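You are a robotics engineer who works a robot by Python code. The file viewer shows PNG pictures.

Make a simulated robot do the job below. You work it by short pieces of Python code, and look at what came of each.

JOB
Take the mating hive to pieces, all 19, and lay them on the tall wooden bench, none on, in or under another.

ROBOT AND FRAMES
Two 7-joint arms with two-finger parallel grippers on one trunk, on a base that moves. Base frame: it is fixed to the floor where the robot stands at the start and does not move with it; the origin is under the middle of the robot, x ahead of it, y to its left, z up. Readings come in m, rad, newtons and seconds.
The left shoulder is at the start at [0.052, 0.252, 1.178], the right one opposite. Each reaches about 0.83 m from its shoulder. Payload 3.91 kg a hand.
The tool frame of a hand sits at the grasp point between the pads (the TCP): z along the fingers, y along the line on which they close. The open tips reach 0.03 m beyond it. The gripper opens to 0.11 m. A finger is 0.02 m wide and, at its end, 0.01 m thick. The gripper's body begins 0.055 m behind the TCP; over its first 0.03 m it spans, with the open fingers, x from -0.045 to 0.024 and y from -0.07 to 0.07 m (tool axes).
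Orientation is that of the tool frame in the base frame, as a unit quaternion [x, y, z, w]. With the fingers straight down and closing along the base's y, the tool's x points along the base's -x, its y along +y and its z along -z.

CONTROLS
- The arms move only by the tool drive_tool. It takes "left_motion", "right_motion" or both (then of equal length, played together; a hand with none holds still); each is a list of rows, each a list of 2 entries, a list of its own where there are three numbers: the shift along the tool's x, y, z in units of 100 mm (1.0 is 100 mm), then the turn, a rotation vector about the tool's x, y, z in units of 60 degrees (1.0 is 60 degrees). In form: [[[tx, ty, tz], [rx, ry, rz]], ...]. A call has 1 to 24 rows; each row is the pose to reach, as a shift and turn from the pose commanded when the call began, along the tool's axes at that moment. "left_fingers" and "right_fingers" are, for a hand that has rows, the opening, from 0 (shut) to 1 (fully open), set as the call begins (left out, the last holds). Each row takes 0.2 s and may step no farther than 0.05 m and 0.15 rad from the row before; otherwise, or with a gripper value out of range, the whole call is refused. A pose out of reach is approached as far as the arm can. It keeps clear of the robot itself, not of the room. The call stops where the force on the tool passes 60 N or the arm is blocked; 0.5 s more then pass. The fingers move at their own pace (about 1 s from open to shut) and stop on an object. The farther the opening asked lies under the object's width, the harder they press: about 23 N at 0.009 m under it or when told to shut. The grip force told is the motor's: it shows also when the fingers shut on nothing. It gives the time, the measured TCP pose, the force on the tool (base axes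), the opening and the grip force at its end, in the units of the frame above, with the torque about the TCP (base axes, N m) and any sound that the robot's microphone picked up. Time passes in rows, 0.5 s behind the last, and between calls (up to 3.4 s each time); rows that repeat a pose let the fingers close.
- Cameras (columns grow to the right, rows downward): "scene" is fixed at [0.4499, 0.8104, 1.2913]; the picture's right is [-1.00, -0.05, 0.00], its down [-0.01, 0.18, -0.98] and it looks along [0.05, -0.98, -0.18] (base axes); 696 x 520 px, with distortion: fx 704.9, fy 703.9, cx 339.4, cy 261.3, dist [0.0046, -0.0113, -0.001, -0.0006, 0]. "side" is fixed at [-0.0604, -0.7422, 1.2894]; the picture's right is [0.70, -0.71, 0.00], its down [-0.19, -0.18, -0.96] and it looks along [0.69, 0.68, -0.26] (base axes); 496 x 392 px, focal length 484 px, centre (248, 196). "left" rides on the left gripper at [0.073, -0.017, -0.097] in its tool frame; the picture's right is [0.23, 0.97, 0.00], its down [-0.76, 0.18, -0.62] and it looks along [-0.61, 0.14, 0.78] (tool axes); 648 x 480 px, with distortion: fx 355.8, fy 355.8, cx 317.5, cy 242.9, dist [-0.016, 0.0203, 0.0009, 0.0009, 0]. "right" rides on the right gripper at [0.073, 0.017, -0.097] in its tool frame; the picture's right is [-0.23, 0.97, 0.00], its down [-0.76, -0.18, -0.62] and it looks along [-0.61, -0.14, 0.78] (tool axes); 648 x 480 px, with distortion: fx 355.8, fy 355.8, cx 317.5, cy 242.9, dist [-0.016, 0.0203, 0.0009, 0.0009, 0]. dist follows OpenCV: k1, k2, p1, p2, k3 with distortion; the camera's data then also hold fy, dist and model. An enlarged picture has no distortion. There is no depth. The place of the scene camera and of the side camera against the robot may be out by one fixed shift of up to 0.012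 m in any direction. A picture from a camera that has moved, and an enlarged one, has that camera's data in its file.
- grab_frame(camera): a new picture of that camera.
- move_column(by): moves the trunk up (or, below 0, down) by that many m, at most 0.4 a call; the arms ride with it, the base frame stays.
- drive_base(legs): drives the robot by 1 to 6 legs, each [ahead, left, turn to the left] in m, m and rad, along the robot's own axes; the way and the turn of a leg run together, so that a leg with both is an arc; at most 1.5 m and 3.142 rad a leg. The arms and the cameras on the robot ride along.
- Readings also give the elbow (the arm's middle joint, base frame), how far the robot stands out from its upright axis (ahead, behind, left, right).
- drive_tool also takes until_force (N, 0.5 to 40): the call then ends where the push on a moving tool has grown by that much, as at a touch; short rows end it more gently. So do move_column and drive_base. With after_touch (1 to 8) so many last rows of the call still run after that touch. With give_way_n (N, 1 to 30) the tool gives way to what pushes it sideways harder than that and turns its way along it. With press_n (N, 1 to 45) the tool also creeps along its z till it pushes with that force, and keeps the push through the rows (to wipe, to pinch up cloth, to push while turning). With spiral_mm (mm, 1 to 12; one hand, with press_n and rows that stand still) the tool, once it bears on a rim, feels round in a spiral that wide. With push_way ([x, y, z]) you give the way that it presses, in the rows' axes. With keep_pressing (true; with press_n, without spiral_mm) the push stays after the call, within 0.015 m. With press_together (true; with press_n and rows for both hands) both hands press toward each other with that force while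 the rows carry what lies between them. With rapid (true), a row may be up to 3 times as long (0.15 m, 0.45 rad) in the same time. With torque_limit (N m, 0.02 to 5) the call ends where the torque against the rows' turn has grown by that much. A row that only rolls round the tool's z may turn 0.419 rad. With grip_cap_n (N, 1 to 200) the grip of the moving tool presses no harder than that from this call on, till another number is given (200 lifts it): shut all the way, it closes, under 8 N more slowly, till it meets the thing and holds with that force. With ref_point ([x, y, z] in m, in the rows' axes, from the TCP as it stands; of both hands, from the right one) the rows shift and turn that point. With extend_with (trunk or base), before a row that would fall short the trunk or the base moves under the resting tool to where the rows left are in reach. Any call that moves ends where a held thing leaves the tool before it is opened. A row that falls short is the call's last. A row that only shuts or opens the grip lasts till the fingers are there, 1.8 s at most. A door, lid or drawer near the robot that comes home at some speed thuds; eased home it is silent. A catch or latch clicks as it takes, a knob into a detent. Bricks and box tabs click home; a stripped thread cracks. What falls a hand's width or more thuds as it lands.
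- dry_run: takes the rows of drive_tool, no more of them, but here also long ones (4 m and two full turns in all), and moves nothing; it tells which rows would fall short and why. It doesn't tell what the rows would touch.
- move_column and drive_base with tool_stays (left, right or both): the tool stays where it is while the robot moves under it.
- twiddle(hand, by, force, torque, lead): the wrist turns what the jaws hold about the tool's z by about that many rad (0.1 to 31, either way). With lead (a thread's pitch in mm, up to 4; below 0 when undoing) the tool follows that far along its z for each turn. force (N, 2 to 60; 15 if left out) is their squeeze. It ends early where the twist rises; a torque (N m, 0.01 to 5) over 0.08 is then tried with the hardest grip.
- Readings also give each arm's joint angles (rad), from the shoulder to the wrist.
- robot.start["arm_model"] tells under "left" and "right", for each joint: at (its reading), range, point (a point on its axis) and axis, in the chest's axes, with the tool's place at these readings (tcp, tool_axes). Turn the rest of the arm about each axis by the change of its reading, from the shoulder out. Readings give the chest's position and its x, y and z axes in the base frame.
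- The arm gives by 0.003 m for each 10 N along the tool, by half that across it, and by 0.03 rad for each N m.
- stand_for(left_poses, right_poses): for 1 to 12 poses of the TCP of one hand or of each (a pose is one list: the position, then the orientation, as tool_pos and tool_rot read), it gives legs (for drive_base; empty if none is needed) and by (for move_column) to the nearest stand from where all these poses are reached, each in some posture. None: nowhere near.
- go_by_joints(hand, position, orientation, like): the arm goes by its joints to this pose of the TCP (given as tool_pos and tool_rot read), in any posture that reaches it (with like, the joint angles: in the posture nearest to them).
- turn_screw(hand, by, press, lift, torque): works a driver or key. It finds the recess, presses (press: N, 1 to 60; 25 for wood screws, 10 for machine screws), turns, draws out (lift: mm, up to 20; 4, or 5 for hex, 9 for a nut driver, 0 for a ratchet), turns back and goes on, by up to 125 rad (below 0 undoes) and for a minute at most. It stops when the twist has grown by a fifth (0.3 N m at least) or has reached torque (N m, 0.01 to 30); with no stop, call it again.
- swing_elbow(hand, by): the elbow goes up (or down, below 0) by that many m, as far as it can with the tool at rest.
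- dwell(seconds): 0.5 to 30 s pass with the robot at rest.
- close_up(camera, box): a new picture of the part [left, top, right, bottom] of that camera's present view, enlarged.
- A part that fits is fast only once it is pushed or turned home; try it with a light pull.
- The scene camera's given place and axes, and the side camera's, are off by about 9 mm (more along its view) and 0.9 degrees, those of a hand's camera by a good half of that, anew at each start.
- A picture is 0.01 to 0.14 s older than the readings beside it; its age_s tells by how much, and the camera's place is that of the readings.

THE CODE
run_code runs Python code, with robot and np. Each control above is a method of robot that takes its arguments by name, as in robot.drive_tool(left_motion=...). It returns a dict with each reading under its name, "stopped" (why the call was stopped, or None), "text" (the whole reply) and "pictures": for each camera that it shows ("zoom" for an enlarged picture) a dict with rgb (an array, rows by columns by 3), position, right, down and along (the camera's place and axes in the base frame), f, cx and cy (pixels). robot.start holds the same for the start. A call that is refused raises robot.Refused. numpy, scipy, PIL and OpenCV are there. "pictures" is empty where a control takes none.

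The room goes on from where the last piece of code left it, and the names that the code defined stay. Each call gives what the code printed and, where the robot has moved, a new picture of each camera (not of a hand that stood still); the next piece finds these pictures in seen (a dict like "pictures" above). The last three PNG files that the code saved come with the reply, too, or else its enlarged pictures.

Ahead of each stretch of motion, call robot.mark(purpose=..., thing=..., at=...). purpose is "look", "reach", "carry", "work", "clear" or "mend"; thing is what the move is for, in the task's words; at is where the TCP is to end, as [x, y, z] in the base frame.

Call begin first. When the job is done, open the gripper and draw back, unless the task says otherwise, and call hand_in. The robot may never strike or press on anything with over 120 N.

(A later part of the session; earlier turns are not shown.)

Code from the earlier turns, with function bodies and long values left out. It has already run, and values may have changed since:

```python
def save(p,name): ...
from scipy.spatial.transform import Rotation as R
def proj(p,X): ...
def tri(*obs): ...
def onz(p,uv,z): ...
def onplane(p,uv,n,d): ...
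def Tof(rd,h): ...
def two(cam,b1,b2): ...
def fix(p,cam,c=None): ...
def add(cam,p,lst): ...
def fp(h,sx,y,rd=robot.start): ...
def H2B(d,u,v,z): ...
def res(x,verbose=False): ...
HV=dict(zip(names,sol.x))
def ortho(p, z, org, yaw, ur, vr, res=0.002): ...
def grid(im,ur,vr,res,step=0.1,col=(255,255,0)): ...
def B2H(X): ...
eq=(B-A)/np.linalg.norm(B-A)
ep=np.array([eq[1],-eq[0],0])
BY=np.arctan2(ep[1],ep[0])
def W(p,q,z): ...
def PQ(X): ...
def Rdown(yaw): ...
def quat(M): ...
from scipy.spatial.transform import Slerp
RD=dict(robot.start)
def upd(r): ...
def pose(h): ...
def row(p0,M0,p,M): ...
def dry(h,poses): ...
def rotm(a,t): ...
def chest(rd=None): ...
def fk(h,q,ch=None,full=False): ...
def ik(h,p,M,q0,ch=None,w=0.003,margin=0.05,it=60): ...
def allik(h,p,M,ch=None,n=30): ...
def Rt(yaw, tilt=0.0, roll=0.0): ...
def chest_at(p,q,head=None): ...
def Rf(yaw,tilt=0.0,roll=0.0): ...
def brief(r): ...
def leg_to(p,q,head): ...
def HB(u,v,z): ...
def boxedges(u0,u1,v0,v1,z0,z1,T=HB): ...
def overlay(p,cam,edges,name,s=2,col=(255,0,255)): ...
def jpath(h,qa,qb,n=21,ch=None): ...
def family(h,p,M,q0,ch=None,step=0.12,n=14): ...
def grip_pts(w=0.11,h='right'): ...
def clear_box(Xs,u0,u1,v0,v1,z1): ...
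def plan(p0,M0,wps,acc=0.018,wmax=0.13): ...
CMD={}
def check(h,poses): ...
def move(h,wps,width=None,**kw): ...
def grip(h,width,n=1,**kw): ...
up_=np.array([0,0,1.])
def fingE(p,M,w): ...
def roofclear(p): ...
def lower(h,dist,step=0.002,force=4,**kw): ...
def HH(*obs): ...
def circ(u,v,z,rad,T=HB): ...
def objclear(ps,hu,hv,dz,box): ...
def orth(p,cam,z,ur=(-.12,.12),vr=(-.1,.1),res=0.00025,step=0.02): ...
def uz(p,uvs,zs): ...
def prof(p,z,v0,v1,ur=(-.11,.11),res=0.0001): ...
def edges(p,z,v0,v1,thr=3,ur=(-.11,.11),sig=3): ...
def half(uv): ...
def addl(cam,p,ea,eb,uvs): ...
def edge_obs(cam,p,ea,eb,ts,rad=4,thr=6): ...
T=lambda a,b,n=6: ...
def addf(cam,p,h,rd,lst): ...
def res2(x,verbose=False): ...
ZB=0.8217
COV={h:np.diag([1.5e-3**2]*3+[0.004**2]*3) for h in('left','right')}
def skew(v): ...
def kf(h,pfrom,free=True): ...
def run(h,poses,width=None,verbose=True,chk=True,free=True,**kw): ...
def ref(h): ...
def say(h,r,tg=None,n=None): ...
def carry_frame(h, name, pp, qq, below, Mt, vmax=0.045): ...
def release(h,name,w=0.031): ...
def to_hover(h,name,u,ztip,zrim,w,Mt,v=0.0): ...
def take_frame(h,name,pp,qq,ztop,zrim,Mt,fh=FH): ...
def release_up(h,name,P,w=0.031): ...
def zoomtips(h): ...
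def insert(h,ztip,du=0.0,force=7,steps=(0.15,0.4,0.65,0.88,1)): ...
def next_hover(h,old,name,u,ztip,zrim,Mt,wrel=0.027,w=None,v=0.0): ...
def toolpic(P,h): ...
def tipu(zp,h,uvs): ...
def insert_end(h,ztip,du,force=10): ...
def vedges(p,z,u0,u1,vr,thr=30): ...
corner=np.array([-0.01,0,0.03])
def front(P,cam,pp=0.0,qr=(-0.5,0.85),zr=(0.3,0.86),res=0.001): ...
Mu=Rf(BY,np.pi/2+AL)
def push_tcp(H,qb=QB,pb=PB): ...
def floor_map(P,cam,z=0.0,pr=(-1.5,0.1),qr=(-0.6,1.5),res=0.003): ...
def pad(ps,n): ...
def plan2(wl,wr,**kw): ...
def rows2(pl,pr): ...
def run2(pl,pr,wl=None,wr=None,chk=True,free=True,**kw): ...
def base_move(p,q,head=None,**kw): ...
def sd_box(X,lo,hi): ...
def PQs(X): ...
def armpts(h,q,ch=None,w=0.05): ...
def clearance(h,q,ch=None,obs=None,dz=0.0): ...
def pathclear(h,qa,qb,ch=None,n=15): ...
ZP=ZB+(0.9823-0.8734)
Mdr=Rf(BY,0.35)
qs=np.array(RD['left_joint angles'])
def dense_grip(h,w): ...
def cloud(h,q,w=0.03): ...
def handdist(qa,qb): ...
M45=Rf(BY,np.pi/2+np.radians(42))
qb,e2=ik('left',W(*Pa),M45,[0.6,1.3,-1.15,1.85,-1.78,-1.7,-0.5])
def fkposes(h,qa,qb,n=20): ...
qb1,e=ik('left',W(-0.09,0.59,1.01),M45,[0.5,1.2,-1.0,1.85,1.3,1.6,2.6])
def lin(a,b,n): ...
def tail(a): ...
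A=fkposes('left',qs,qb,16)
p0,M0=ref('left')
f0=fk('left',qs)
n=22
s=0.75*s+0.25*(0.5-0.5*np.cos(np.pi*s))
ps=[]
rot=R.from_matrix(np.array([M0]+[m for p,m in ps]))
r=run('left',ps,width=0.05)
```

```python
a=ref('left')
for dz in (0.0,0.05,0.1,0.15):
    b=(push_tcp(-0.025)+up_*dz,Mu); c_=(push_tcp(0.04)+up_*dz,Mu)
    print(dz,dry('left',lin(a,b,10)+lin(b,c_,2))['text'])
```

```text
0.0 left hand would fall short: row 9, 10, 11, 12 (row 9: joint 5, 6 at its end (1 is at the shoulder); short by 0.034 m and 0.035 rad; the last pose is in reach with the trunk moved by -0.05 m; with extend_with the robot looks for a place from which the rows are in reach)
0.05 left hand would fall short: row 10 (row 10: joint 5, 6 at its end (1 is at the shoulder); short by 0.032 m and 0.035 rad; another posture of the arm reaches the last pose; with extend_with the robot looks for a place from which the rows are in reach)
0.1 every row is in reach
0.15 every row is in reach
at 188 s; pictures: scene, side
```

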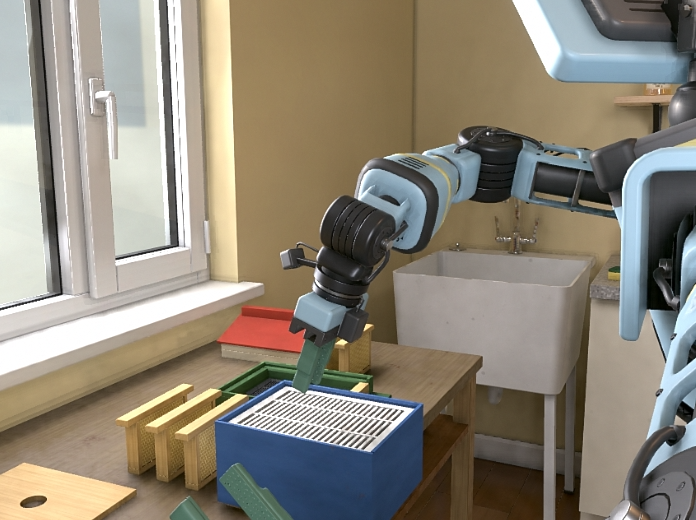

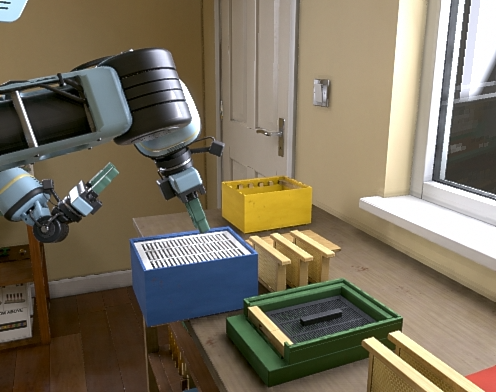

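```python
def column(by,**kw):
    before={h:pose(h) for h in('left','right')}
    r=upd(robot.move_column(by=by,**kw))
    for h in('left','right'):
        p,M=pose(h); CMD[h]=(p,M); COV[h]=np.diag([1.1e-3**2]*3+[0.003**2]*3); say(h,r); print('  moved',(p-before[h][0]).round(4),R.from_matrix(M@before[h][1].T).as_rotvec().round(3))
    cp,cR=chest(); print('chest',PQ(cp).round(3),'pitch',np.arcsin(-cR[2,0]).round(3),r['trunk travel left (down, up)'],r['stands out']); return r
r=column(-0.14,tool_stays='right')
```

```text
left n=None t=190.9 pq=[-0.0897  0.5913  0.871 ] uv=[-257.9  603.5] F=[0.0, 0.1, 0.1] T=[0.03, 0.03, 0.01] w=0.0497 g=0.0 q=[ 0.12  1.43 -0.54  1.99 -1.76 -1.66 -0.5 ]
  moved [-0.0023  0.     -0.1391] [-0.001  0.    -0.002]
right n=None t=190.9 pq=[0.0435 0.2223 0.9998] uv=[-142.4  228.7] F=[-0.8, 1.1, 0.0] T=[-0.03, -0.02, 0.0] w=0.0237 g=0.1 q=[ 2.54 -0.03 -1.63  1.44 -1.52  1.52  1.46]
  moved [ 0.     -0.0004  0.0014] [-0.002  0.    -0.   ]
chest [-0.41   0.131  1.057] pitch 0.58 [-0.307, 0.207] [0.571, 0.315, 0.649, 0.309]
at 191 s; pictures: scene, left, side
```

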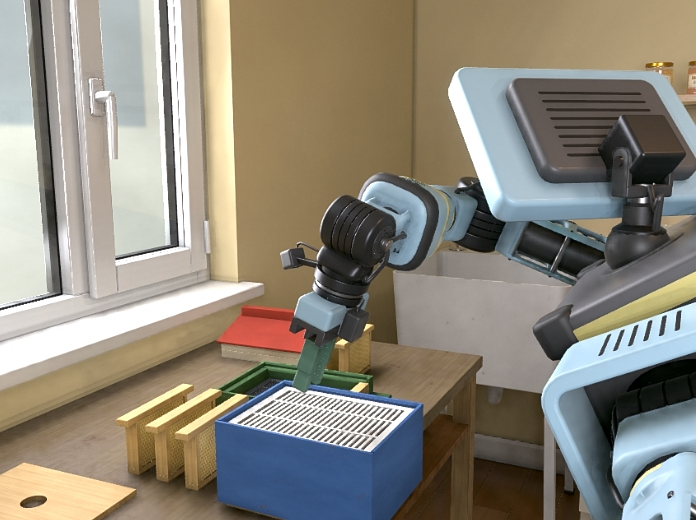

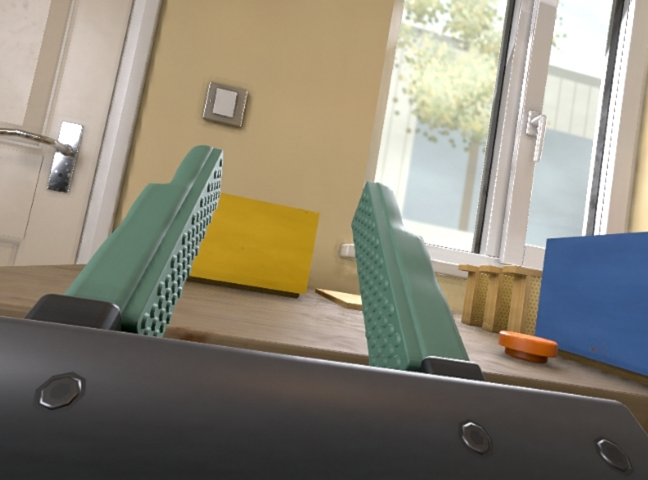

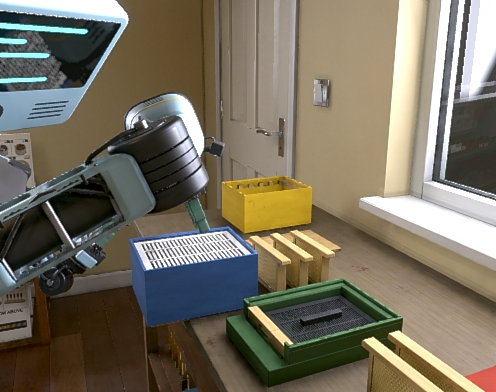

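```python
zS=robot.close_up(camera='scene',box=[205,360,435,520])['pictures']['zoom']; save(zS,'z1.png')
zD=robot.close_up(camera='side',box=[115,210,275,337])['pictures']['zoom']; save(zD,'z2.png')
def WB(u,v,z,B=None):
    B=BOX if B is None else B; c,s=np.cos(B[2]),np.sin(B[2]); return W(B[0]+c*u-s*v,B[1]+s*u+c*v,z)
BOX=np.array([0.029,0.22,0.0]); zr=ZB+0.1167
Eb=boxedges(-HV['a'],HV['a'],-HV['b'],HV['b'],ZB+0.007,zr,WB)
overlay(zS,'scene',Eb,'z1.png',s=1); overlay(zD,'side',Eb,'z2.png',s=2)
```

```text
at 191 s; pictures: z1.png, z2.png
```

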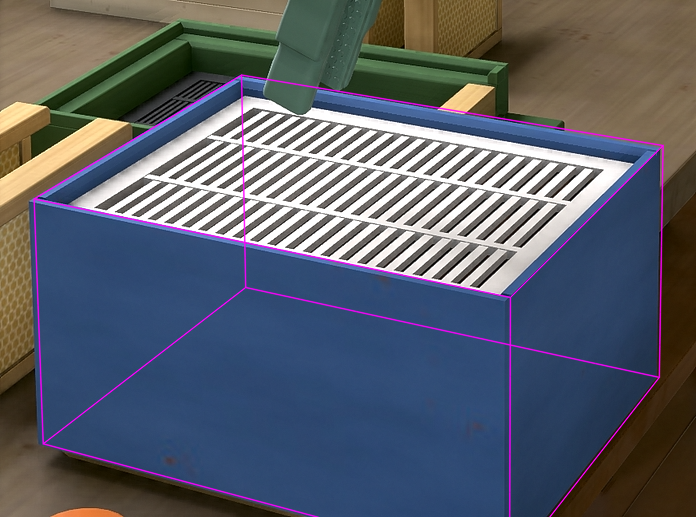

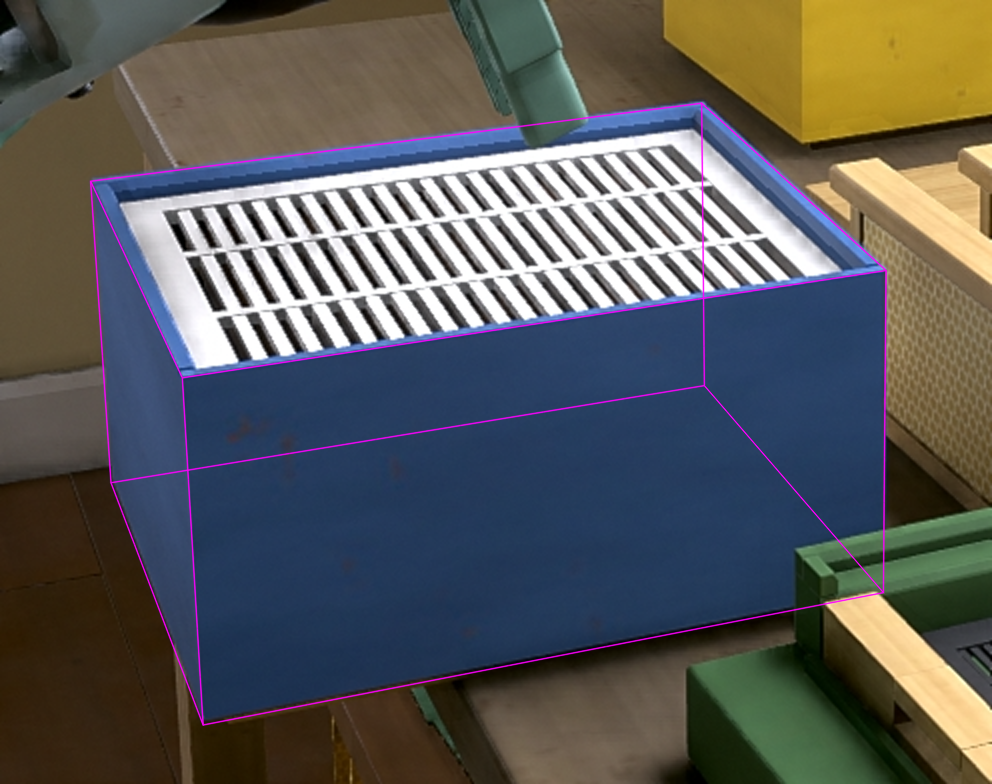

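```python
BOX=np.array([0.030,0.221,0.0]); PB,QB=BOX[:2]
Pu=push_tcp(-0.015,QB,PB)
p0,M0=ref('left')
ps=plan(p0,M0,[(W(-0.085,0.40,PQ(Pu)[2]-0.008),Mu,0.04,(0.08,0.08)),(Pu-up_*0.005-ep*0.0,Mu,0.03,0.0),(Pu,Mu,0.01)])
def gclear(h,ps,w,boxes):
    G=dense_grip(h,w); out={}
    for k,b in boxes.items(): out[k]=round(float(min(sd_box(PQs(G@M.T+p),*b).min() for p,M in ps)),3)
    return out
OB2={'top':([0,-0.47,0.793],[0.6,0.81,0.822]),'shelf':([0.01,-0.45,0.62],[0.6,0.8,0.68]),'blue':([-0.078,0.136,0.8217],[0.138,0.306,0.94])}
print(len(ps),gclear('left',ps,0.05,OB2),check('left',ps+[(push_tcp(0.04,QB,PB),Mu)]))
robot.mark(purpose='reach',thing='near frame of the lower box, from below, to raise the queen excluder',at=list(push_tcp(0.0146,QB,PB)))
if min(gclear('left',ps,0.05,OB2).values())>0.012:
    r=run('left',ps); print(PQ(r['left_elbow']))
    zA=robot.close_up(camera='left',box=[150,60,450,282])['pictures']['zoom']; save(zA,'z1.png')
    zD=robot.close_up(camera='side',box=[100,260,250,378])['pictures']['zoom']; save(zD,'z2.png')
```

```text
14 {'top': 0.019, 'shelf': 0.023, 'blue': 0.015} every row is in reach
left n=14 t=194.2 pq=[-0.0389  0.22    0.7747] uv=[-224.8  230.2] F=[0.1, 0.5, -0.6] T=[-0.04, -0.01, -0.02] w=0.0497 g=0.0 q=[ 0.79  0.15 -0.89  1.2  -2.64 -1.69 -0.73] err(u,v,z)=[-1.2 -0.9 -0.4] rot=[-0.002 -0.002 -0.002]
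[-0.3018  0.409   0.7225]
at 194 s; pictures: scene, left, side, z1.png, z2.png
```

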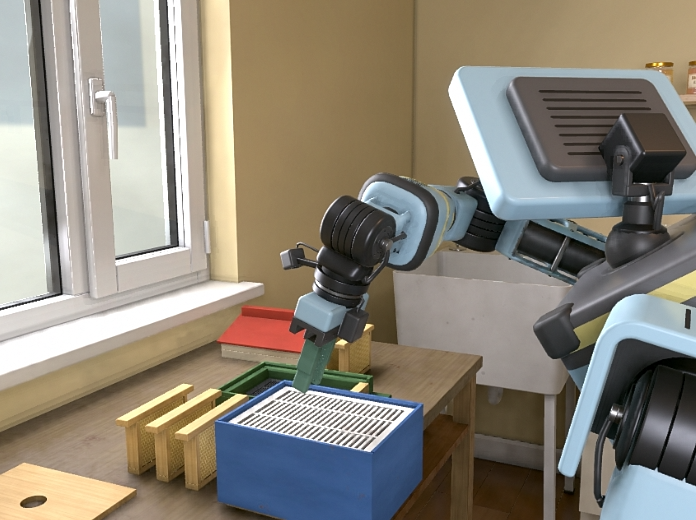

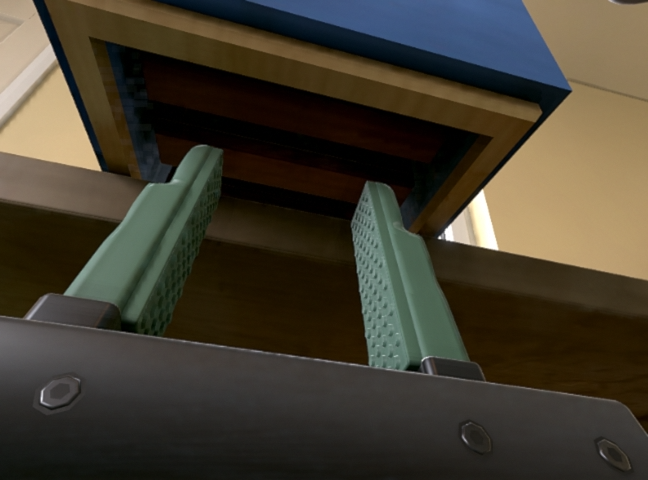

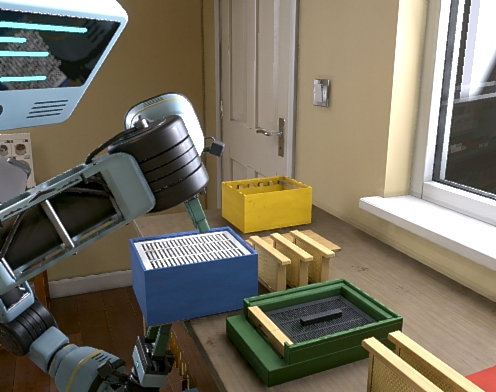

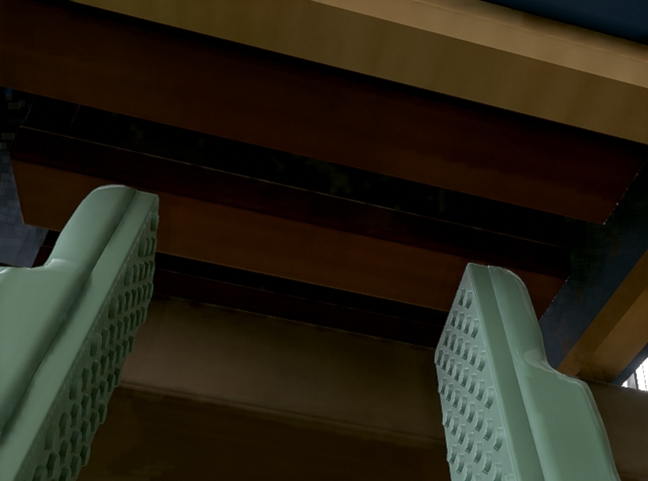

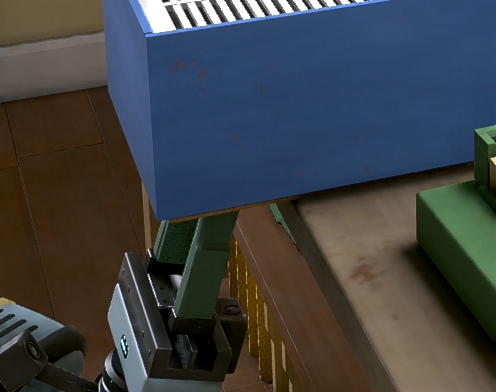

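```python
c=fix(seen['left'],'left'); cz=fix(zA,'left')
print('cavity',[PQ(onz(c,uv,ZB)).round(4) for uv in [(90,37),(494,137)]])
for z in (0.0126,0.0146,0.0166): print(z,'frame far edge',[PQ(onz(cz,uv,ZB+z)).round(4) for uv in [(604,224),(0,86)]],'second',[PQ(onz(cz,uv,ZB+z)).round(4) for uv in [(568,280),(12,158),(22,222)]])
p,M=toolpic(zA,'left'); print('top corner',PQ(p+M@np.array([.01,0,.03])),'cmd',PQ(CMD['left'][0]+CMD['left'][1]@np.array([.01,0,.03])))
```

```text
cavity [array([-0.0586,  0.2895,  0.8217]), array([-0.0591,  0.1553,  0.8217])]
0.0126 frame far edge [array([-0.0313,  0.164 ,  0.8343]), array([-0.0307,  0.2807,  0.8343])] second [array([-0.0142,  0.1636,  0.8343]), array([-0.0142,  0.281 ,  0.8343]), array([0.0034, 0.2815, 0.8343])]
0.0146 frame far edge [array([-0.0296,  0.1629,  0.8363]), array([-0.0291,  0.2816,  0.8363])] second [array([-0.0123,  0.1626,  0.8363]), array([-0.0123,  0.2819,  0.8363]), array([0.0057, 0.2824, 0.8363])]
0.0166 frame far edge [array([-0.028 ,  0.1618,  0.8383]), array([-0.0275,  0.2825,  0.8383])] second [array([-0.0104,  0.1615,  0.8383]), array([-0.0104,  0.2828,  0.8383]), array([0.0079, 0.2833, 0.8383])]
top corner [-0.0397  0.2204  0.807 ] cmd [-0.0389  0.2205  0.8066]
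at 194 s; pictures: none, as the robot has not moved
```

```python
p0,M0=ref('left'); a=p0+eq*0.0015; Htop=0.0325; D=Htop+0.015
robot.mark(purpose='work',thing='queen excluder, raised by the near frame from below',at=list(a+up_*D))
ps=[(a+up_*d,M0) for d in np.r_[0.005,0.012,0.02,0.026,np.linspace(0.029,D,7)]]
r=run('left',ps,until_force=4,free=False)
zS=robot.close_up(camera='scene',box=[205,360,435,520])['pictures']['zoom']; save(zS,'z1.png')
zD=robot.close_up(camera='side',box=[120,215,220,294])['pictures']['zoom']; save(zD,'z2.png')
Rr=robot.grab_frame(camera='right')['pictures']['right']; save(Rr,'z3.png')
```

```text
left n=11 t=197.0 pq=[-0.0388  0.2222  0.8217] uv=[-224.6  232.4] F=[0.2, 0.9, -0.6] T=[0.02, 0.04, 0.01] w=0.0497 g=0.0 q=[ 0.81  0.24 -0.94  1.42 -2.58 -1.56 -0.83] err(u,v,z)=[-0.2  0.2 -0.8] rot=[ 0.001 -0.001 -0.001]
at 197 s; pictures: scene, left, side, z1.png, z2.png, z3.png
```

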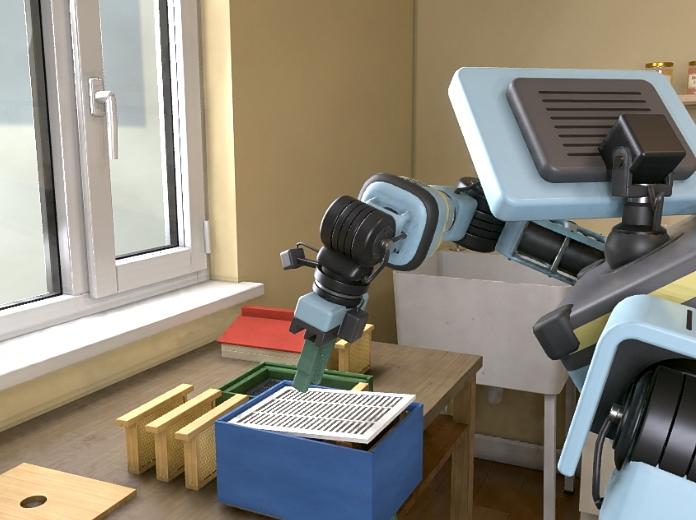

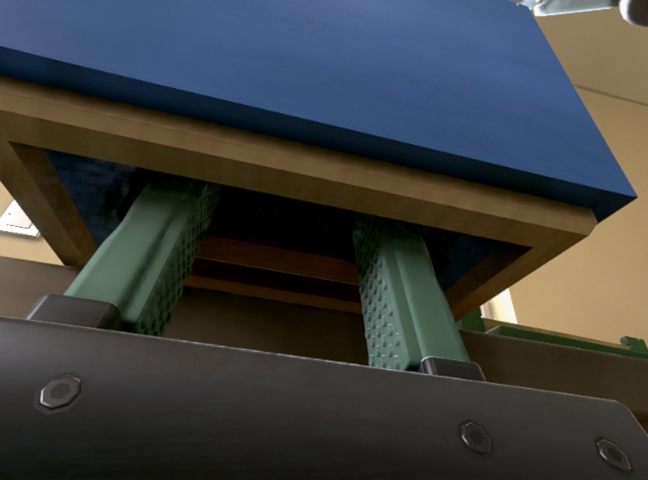

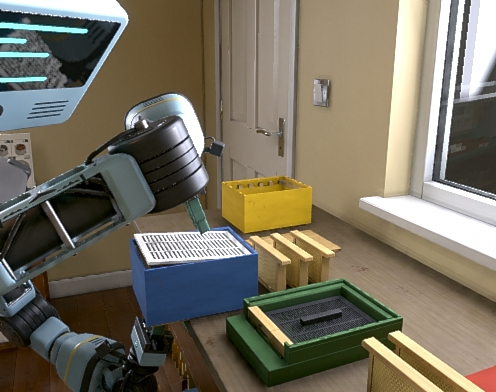

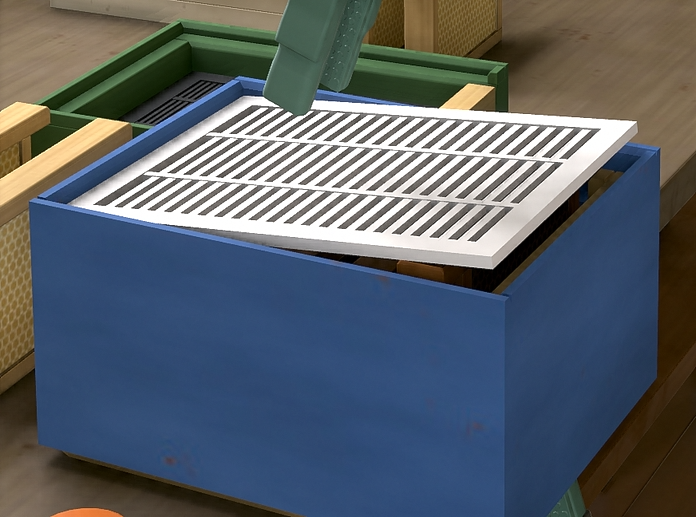

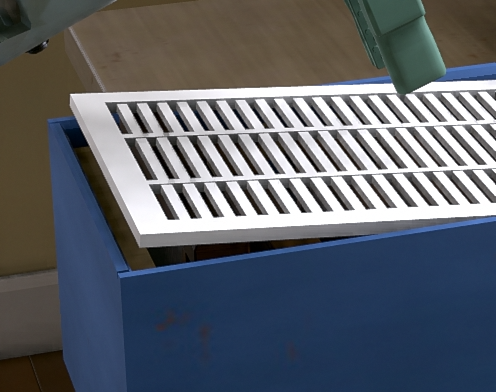

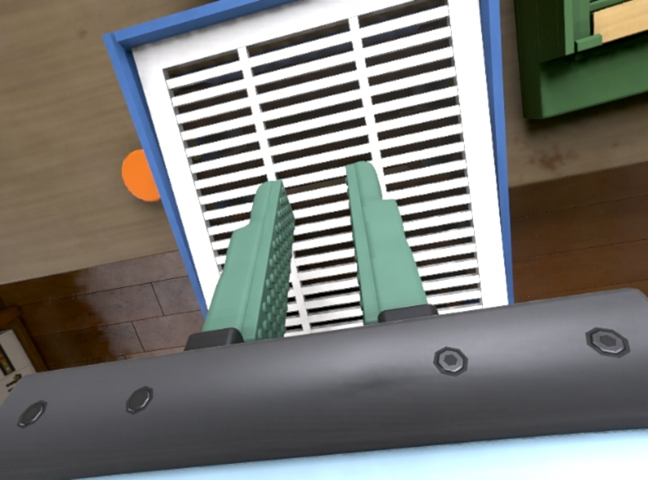

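```python
c=fix(zS,'scene'); d=fix(zD,'side')
print('near corners, underside',PQ(onplane(c,(494,268),eq,eq@W(0,QB+0.0765,0))).round(4),PQ(onplane(d,(140,247),eq,eq@W(0,QB-0.0785,0))).round(4),'rim',ZB+0.1167)
P1=WB(0.075,0,ZP+0.0022+0.003)-Mdr@corner
robot.mark(purpose='reach',thing='queen excluder',at=list(P1-up_*0.003))
r=move('right',[(P1+up_*0.015,Mdr,0.025,0.012),(P1,Mdr,0.01)])
p0,M0=ref('right'); dn=list(map(float,M0.T@(-up_)))
robot.mark(purpose='work',thing='queen excluder, slid out over the rim',at=list(p0-ep*0.04-up_*0.003))
ds=np.r_[0,0,0,0,0.001,0.003,np.linspace(0.006,0.039,11),0.04]
rows=[row(p0,M0,p0-ep*d_-up_*min(0.002,0.001*(i+1)),M0) for i,d_ in enumerate(ds)]
r=upd(robot.drive_tool(right_motion=rows,press_n=3,push_way=dn)); say('right',r); say('left',r)
p,M=pose('right'); CMD['right']=(np.r_[(p0-ep*0.04)[:2],p[2]-0.0006],M0); COV['right'][:3,:3]+=np.eye(3)*1e-6
zS=robot.close_up(camera='scene',box=[205,360,455,520])['pictures']['zoom']; save(zS,'z1.png')
zD=robot.close_up(camera='side',box=[100,210,270,344])['pictures']['zoom']; save(zD,'z2.png')
```

```text
near corners, underside [-0.0691  0.2975  0.9452] [-0.0697  0.1425  0.9459] rim 0.9384
right n=5 t=198.3 pq=[0.1047 0.2197 0.9652] uv=[-81.4 223.1] F=[-0.4, -0.6, -1.0] T=[0.0, -0.01, 0.01] w=0.0237 g=0.1 q=[ 2.45 -0.08 -1.68  1.22 -1.58  1.45  1.3 ] err(u,v,z)=[ 0.5 -1.3 -2.2] rot=[ 0.001 -0.002  0.001]
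right n=None t=202.2 pq=[0.0652 0.2201 0.9637] uv=[-120.8  225.4] F=[1.7, -0.7, 4.7] T=[-0.07, -0.01, 0.05] w=0.0237 g=0.0 q=[ 2.48 -0.04 -1.67  1.4  -1.59  1.47  1.44]
left n=None t=202.2 pq=[-0.0389  0.2222  0.8215] uv=[-224.7  232.4] F=[0.7, -0.3, -1.9] T=[-0.04, -0.01, -0.04] w=0.0497 g=0.0 q=[ 0.81  0.24 -0.94  1.42 -2.58 -1.56 -0.83]
at 202 s; pictures: scene, right, side, z1.png, z2.png
```

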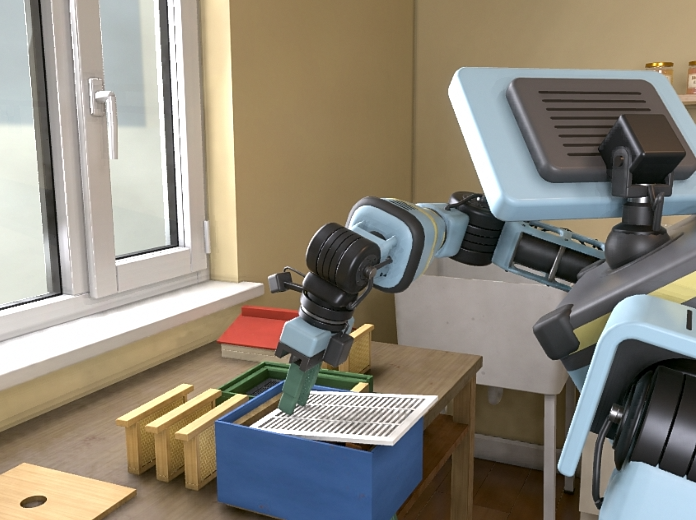

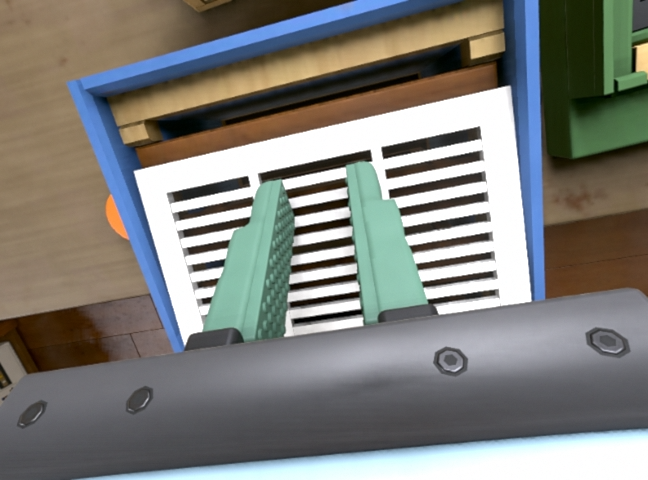

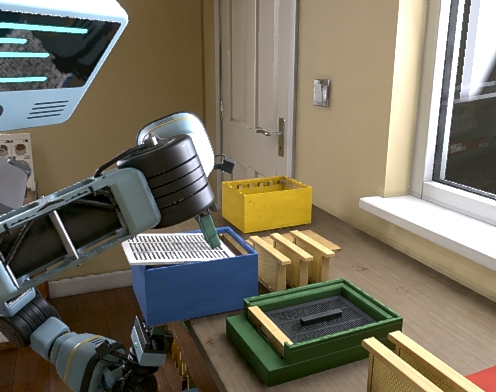

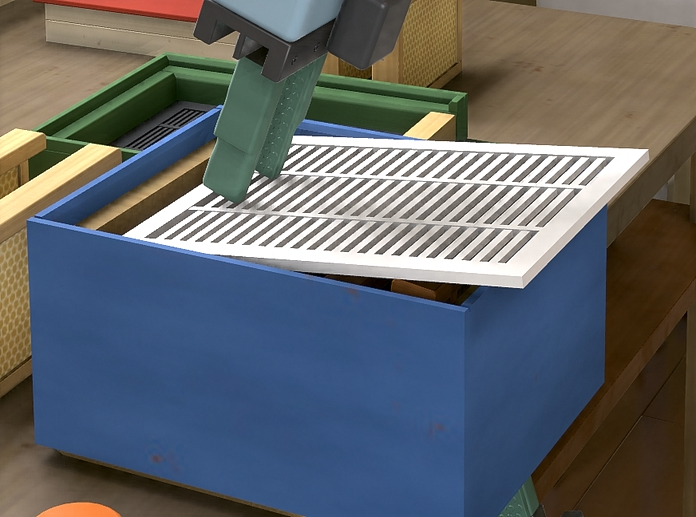

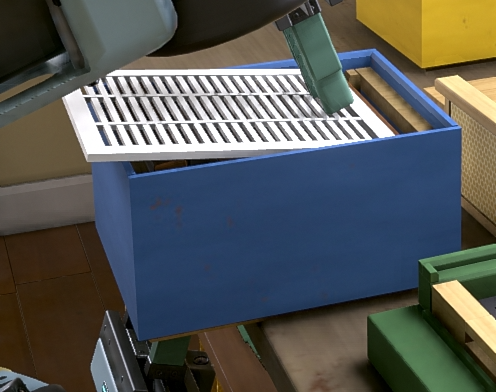

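```python
(l0,Ml0),(r0,Mr0)=ref('left'),ref('right')
robot.mark(purpose='clear',thing='queen excluder',at=list(l0-up_*0.048))
pl,pr=plan2([(l0-up_*0.022,Ml0,0.0035,0.0),(l0-up_*0.048,Ml0,0.012)],[(r0+up_*0.04,Mr0,0.012,(0.02,0.03)),(W(0.07,0.03,1.04),Rf(BY,0.2),0.03)])
r=run2(pl,pr,free=False)
zS=robot.close_up(camera='scene',box=[205,360,455,520])['pictures']['zoom']; save(zS,'z1.png')
zD=robot.close_up(camera='side',box=[100,210,270,344])['pictures']['zoom']; save(zD,'z2.png')
```

```text
left n=11 t=204.9 pq=[-0.0414  0.2219  0.7727] uv=[-227.2  232.2] F=[0.2, -0.3, -0.5] T=[0.04, 0.0, -0.03] w=0.0497 g=0.1 q=[ 0.82  0.18 -0.95  1.19 -2.59 -1.71 -0.76] err(u,v,z)=[-2.8  0.1 -1.8] rot=[-0.001 -0.001 -0.001]
right n=11 t=204.9 pq=[0.0689 0.0284 1.0388] uv=[-126.2   33.7] F=[0.0, -0.3, 0.3] T=[-0.02, 0.01, -0.01] w=0.0237 g=0.0 q=[ 2.55  0.46 -1.57  1.62 -1.39  1.65  1.17] err(u,v,z)=[-1.2 -1.6 -1.2] rot=[ 0.001 -0.003 -0.001]
at 205 s; pictures: scene, right, left, side, z1.png, z2.png
```

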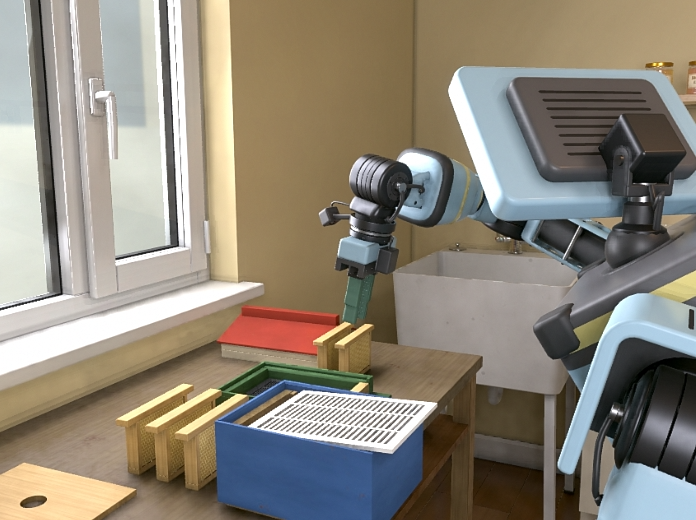

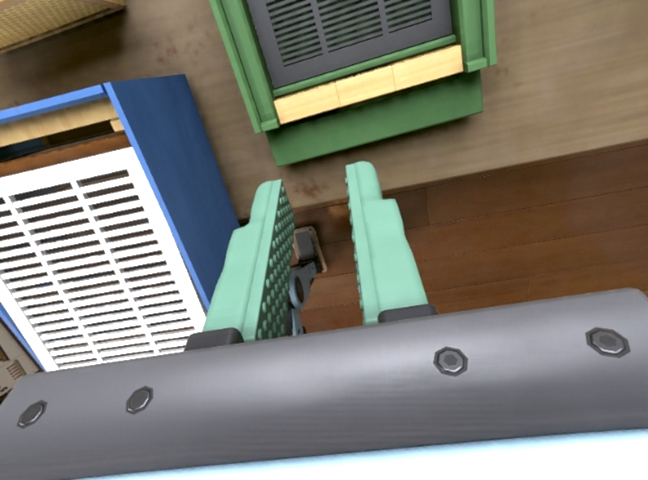

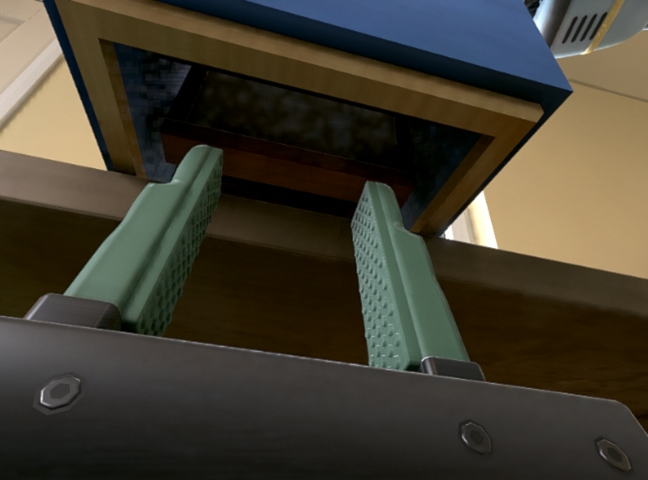

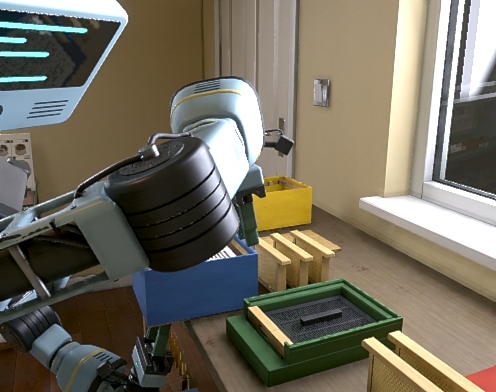

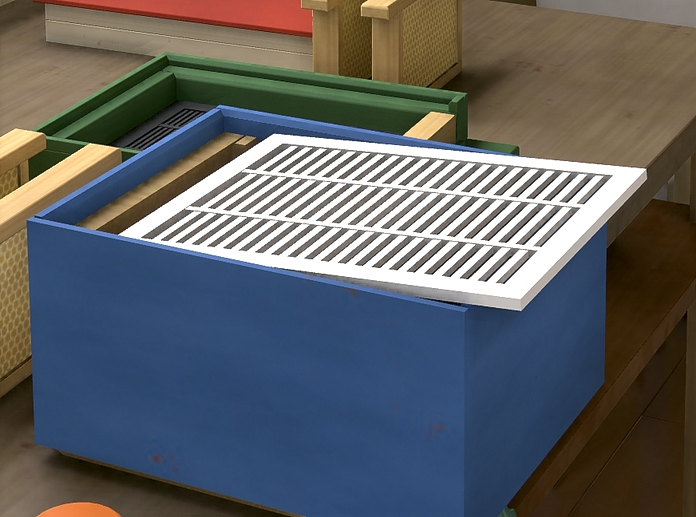

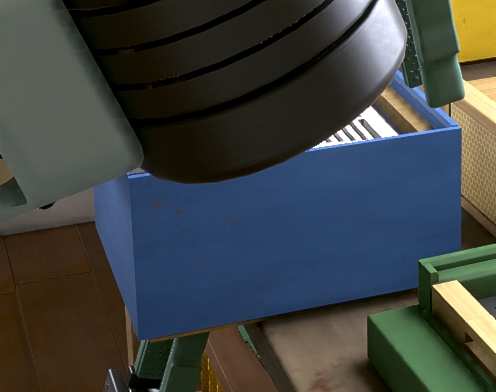

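```python
c=fix(zS,'scene')
print([PQ(onplane(c,uv,eq,eq@W(0,QB+dq,0))).round(4) for uv,dq in [((521,298),0.0775),((521,311),0.0775),((646,168),-0.0775),((274,133),-0.0775)]])
print([PQ(onplane(c,uv,eq,eq@W(0,QB+dq,0))).round(4) for uv,dq in [((464,310),0.0844),((27,217),0.0844),((219,105),-0.0844)]])
cr=fix(seen['right'],'right'); print('far right corner',PQ(tri((cr,(133,146)),(c,(274,133)))[0]))
CH1=(W(-0.44,0.13,1.188),chest_at(-0.472,0.128)[1])
def Rh(yaw,pitch,side):
    # level hand, closing axis upright; side=+1: camera on the left
    z=R.from_euler('z',yaw).as_matrix()@np.array([np.cos(pitch),0,-np.sin(pitch)]); x=side*np.array([-np.sin(yaw),np.cos(yaw),0]); return np.c_[x,np.cross(z,x),z]
qn=np.array(RD['left_joint angles'])
for yw in (0,-0.3,-0.6):
  for side in (1,-1):
    Mh=Rh(BY+yw,0.068,side); Pp_=W(-0.115,QB,0.9427)
    for q0 in ([0.6,0.6,-1.0,2.0,-1.6,-1.0,-0.4],[0.6,0.6,-1.0,2.0,-1.6,-1.0,2.7]):
        qq,e=ik('left',Pp_-Mh[:,2]*0.02,Mh,q0,CH1)
        if e<1e-3: cl=clearance('left',qq,CH1); print(yw,side,qq.round(2),PQ(fk('left',qq,CH1,True)[2][3]).round(2),{k:round(float(cl[k]),3) for k in('torso','shoulder')})
```

```text
[array([-0.0987,  0.2985,  0.9443]), array([-0.0988,  0.2985,  0.9387]), array([-0.0994,  0.1435,  0.9448]), array([0.1009, 0.1435, 0.9304])]
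[array([-0.0769,  0.3054,  0.9376]), array([0.138 , 0.3054, 0.9388]), array([0.1377, 0.1366, 0.9377])]
far right corner [0.1016 0.1434 0.9303]
0 1 [ 0.22  0.38 -1.04  2.39 -1.26 -1.17 -0.47] [-0.46  0.48  0.86] {'torso': 0.015, 'shoulder': 0.046}
0 1 [ 0.52  0.5  -1.31  2.39 -1.19 -1.46 -0.37] [-0.38  0.51  0.88] {'torso': 0.015, 'shoulder': 0.046}
0 -1 [ 0.22  0.38 -1.04  2.39 -1.26 -1.17  2.67] [-0.46  0.48  0.86] {'torso': 0.015, 'shoulder': 0.046}
at 205 s; pictures: none, as the robot has not moved
```

```python
p0,M0=ref('left')
Mh=Rh(BY,0.07,1); Pe=W(-0.099,QB,0.9416)     # middle of the plate's near edge
Pgp=Pe+Mh[:,2]*(0.017-0.03)
robot.mark(purpose='reach',thing='queen excluder, by its overhanging end',at=list(Pgp))
ps=plan(p0,M0,[(W(-0.16,0.34,0.765),M45,0.035)])
print(gclear('left',ps,0.05,OB2),check('left',ps))
r=run('left',ps,width=0.032)
r=column(0.19,tool_stays='right')
p0,M0=ref('left')
ps=plan(p0,M0,[(Pgp-Mh[:,2]*0.045,Mh,0.04,0.01),(Pgp-Mh[:,2]*0.027,Mh,0.012)])
OB3={'blue':([-0.078,0.136,0.8217],[0.138,0.306,0.94]),'plate':([-0.099,0.143,0.938],[0.1,0.299,0.945])}
print(len(ps),gclear('left',ps,0.032,OB3),check('left',ps+[(Pgp,Mh)]))
```

```text
{'top': 0.027, 'shelf': 0.034, 'blue': 0.016} every row is in reach
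left n=7 t=206.7 pq=[-0.1595  0.3407  0.7651] uv=[-339.5  356.5] F=[-0.6, 0.0, 0.1] T=[-0.02, -0.01, 0.0] w=0.0318 g=0.1 q=[ 0.29  0.67 -0.91  1.9  -2.3  -1.44 -0.92] err(u,v,z)=[0.5 0.7 0.1] rot=[-0.001  0.001 -0.001]
left n=None t=210.2 pq=[-0.16    0.3407  0.9537] uv=[-340.   356.6] F=[0.3, -0.2, 0.5] T=[0.05, -0.03, 0.01] w=0.0318 g=0.0 q=[-0.02  0.56 -0.78  1.8  -2.31 -1.31 -0.81]
  moved [-0.0004  0.0002  0.1886] [-0.001  0.    -0.002]
right n=None t=210.2 pq=[0.069  0.0289 1.0373] uv=[-126.1   34.2] F=[-0.3, 0.0, 0.5] T=[-0.01, 0.0, 0.02] w=0.0237 g=0.0 q=[ 1.94  0.39 -1.87  1.51 -1.59  1.26  1.12]
  moved [ 0.0001  0.0003 -0.0012] [ 0.     0.002 -0.   ]
chest [-0.473  0.133  1.247] pitch 0.204 [-0.497, 0.017] [0.618, 0.28, 0.491, 0.426]
18 {'blue': 0.033, 'plate': 0.026} every row is in reach
at 210 s; pictures: scene, left, side
```

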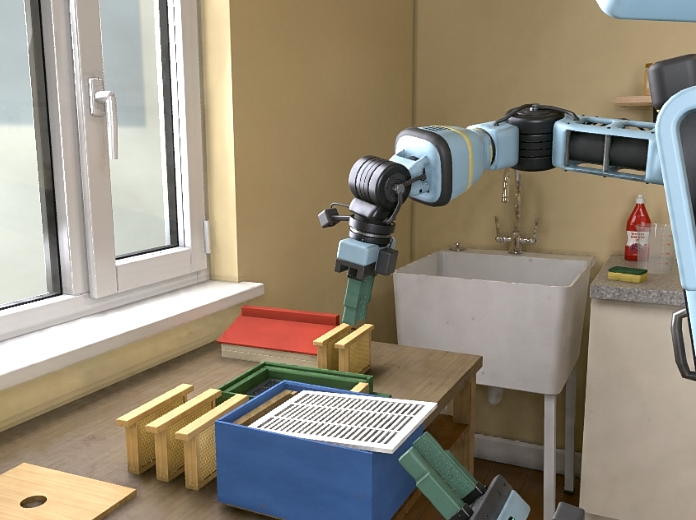

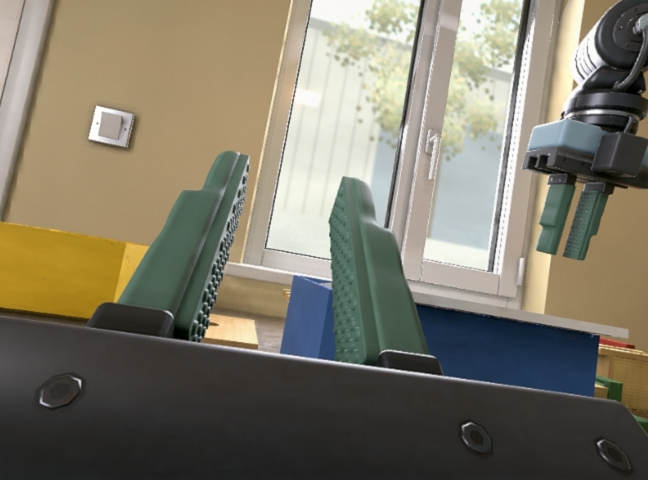

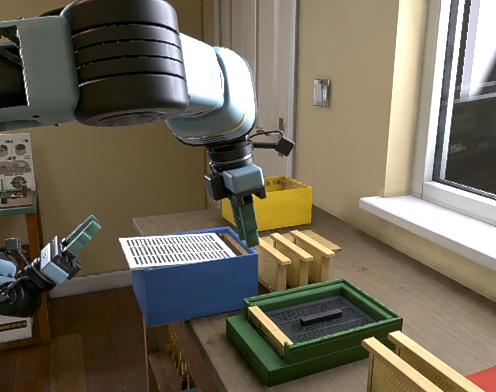

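```python
r=run('left',ps,chk=False); print(PQ(r['left_elbow']))
zA=robot.close_up(camera='left',box=[170,60,430,253])['pictures']['zoom']; save(zA,'z1.png')
zS=robot.close_up(camera='scene',box=[330,375,480,487])['pictures']['zoom']; save(zS,'z2.png')
zD=robot.close_up(camera='side',box=[70,210,170,289])['pictures']['zoom']; save(zD,'z3.png')
print(PQ(toolpic(zA,'left')[0]))
```

```text
left n=18 t=215.0 pq=[-0.1394  0.2192  0.9445] uv=[-325.2  234.2] F=[0.0, 0.5, 0.1] T=[-0.02, 0.0, -0.02] w=0.0318 g=0.0 q=[ 0.37  0.51 -1.32  2.17 -1.19 -1.4  -0.14] err(u,v,z)=[-0.6 -1.8  0.1] rot=[ 0.    -0.002  0.003]
[-0.3939  0.5208  0.947 ]
[-0.1388  0.2204  0.9459]
at 215 s; pictures: scene, left, side, z1.png, z2.png, z3.png
```

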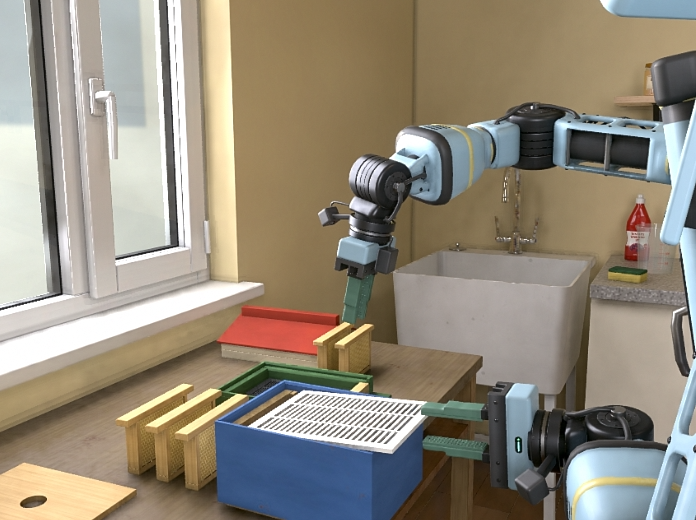

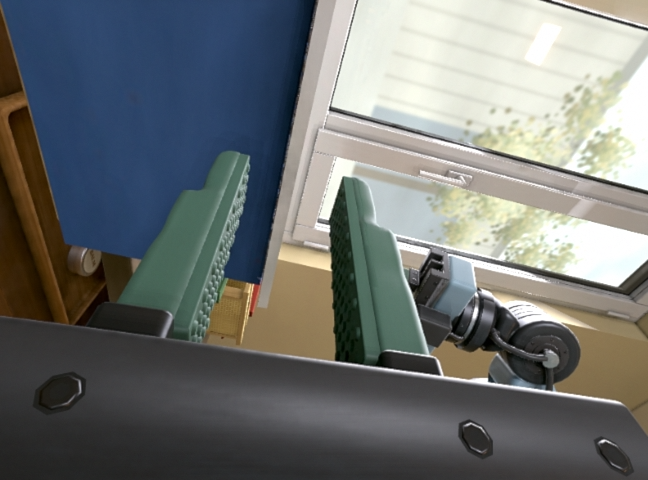

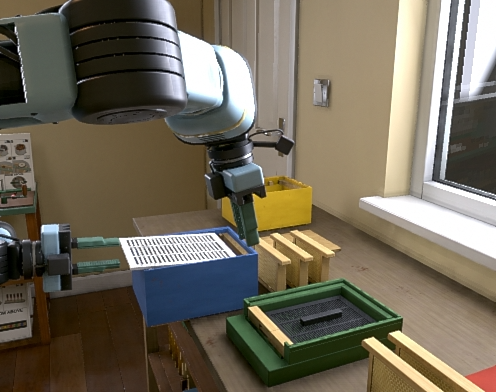

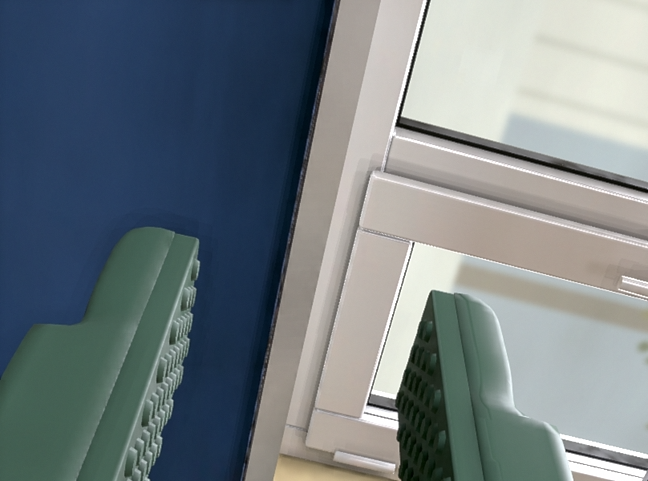

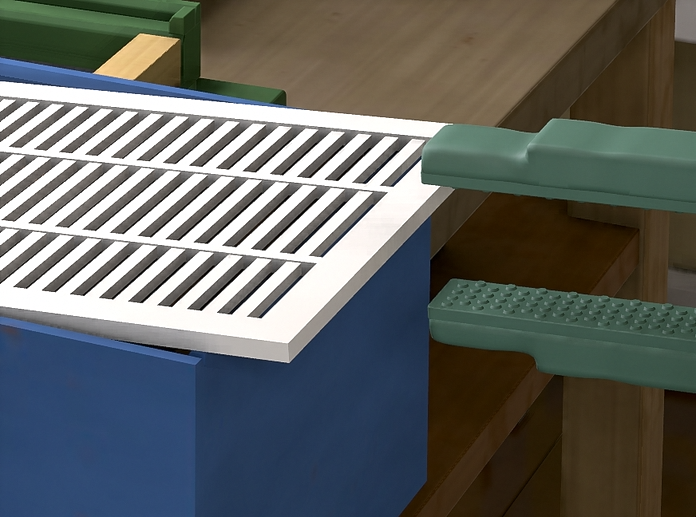

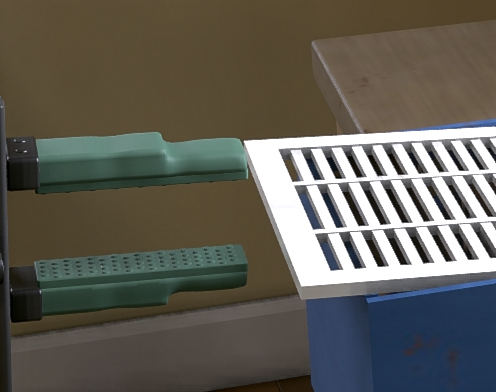

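```python
import inspect
print(PQ(Pgp), Mh)
```

```text
[-0.112   0.221   0.9425] [[ 0.4094  0.0638  0.9101]
 [ 0.9123 -0.0286 -0.4084]
 [ 0.      0.9976 -0.0699]]
at 215 s; pictures: none, as the robot has not moved
```

```python
PS={c:robot.grab_frame(camera=c)['pictures'][c] for c in('scene','side','left','right')}
save(PS['scene'],'a.png'); save(PS['side'],'b.png'); save(PS['left'],'c.png')
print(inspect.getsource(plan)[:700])
print(PQ(pose('left')[0]), PQ(ref('left')[0]))
print(RD.keys())
```

```text
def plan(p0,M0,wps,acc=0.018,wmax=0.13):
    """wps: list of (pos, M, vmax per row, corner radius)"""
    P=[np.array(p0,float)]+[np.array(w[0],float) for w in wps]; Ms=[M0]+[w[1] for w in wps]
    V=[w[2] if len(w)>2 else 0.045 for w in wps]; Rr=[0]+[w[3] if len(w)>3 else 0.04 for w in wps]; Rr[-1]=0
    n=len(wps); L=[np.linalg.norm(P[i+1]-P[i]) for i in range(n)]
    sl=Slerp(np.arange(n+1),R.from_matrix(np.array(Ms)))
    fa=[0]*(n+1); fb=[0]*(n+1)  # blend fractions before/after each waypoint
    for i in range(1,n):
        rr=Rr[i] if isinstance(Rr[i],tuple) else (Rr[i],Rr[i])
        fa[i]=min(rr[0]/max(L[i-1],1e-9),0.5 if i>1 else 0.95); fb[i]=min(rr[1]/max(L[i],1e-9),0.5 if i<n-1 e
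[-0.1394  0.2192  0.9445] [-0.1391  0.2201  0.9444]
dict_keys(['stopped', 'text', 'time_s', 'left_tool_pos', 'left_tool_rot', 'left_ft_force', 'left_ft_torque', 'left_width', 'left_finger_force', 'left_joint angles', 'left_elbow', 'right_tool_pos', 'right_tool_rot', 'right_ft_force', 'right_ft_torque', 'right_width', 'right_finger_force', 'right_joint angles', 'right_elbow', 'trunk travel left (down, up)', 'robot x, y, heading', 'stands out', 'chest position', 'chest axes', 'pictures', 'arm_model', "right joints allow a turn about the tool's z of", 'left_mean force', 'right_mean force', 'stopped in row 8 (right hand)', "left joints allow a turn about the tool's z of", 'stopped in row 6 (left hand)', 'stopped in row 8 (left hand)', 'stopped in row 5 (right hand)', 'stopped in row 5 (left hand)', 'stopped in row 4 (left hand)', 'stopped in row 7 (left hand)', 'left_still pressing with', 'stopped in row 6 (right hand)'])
at 215 s; pictures: a.png, b.png, c.png
```

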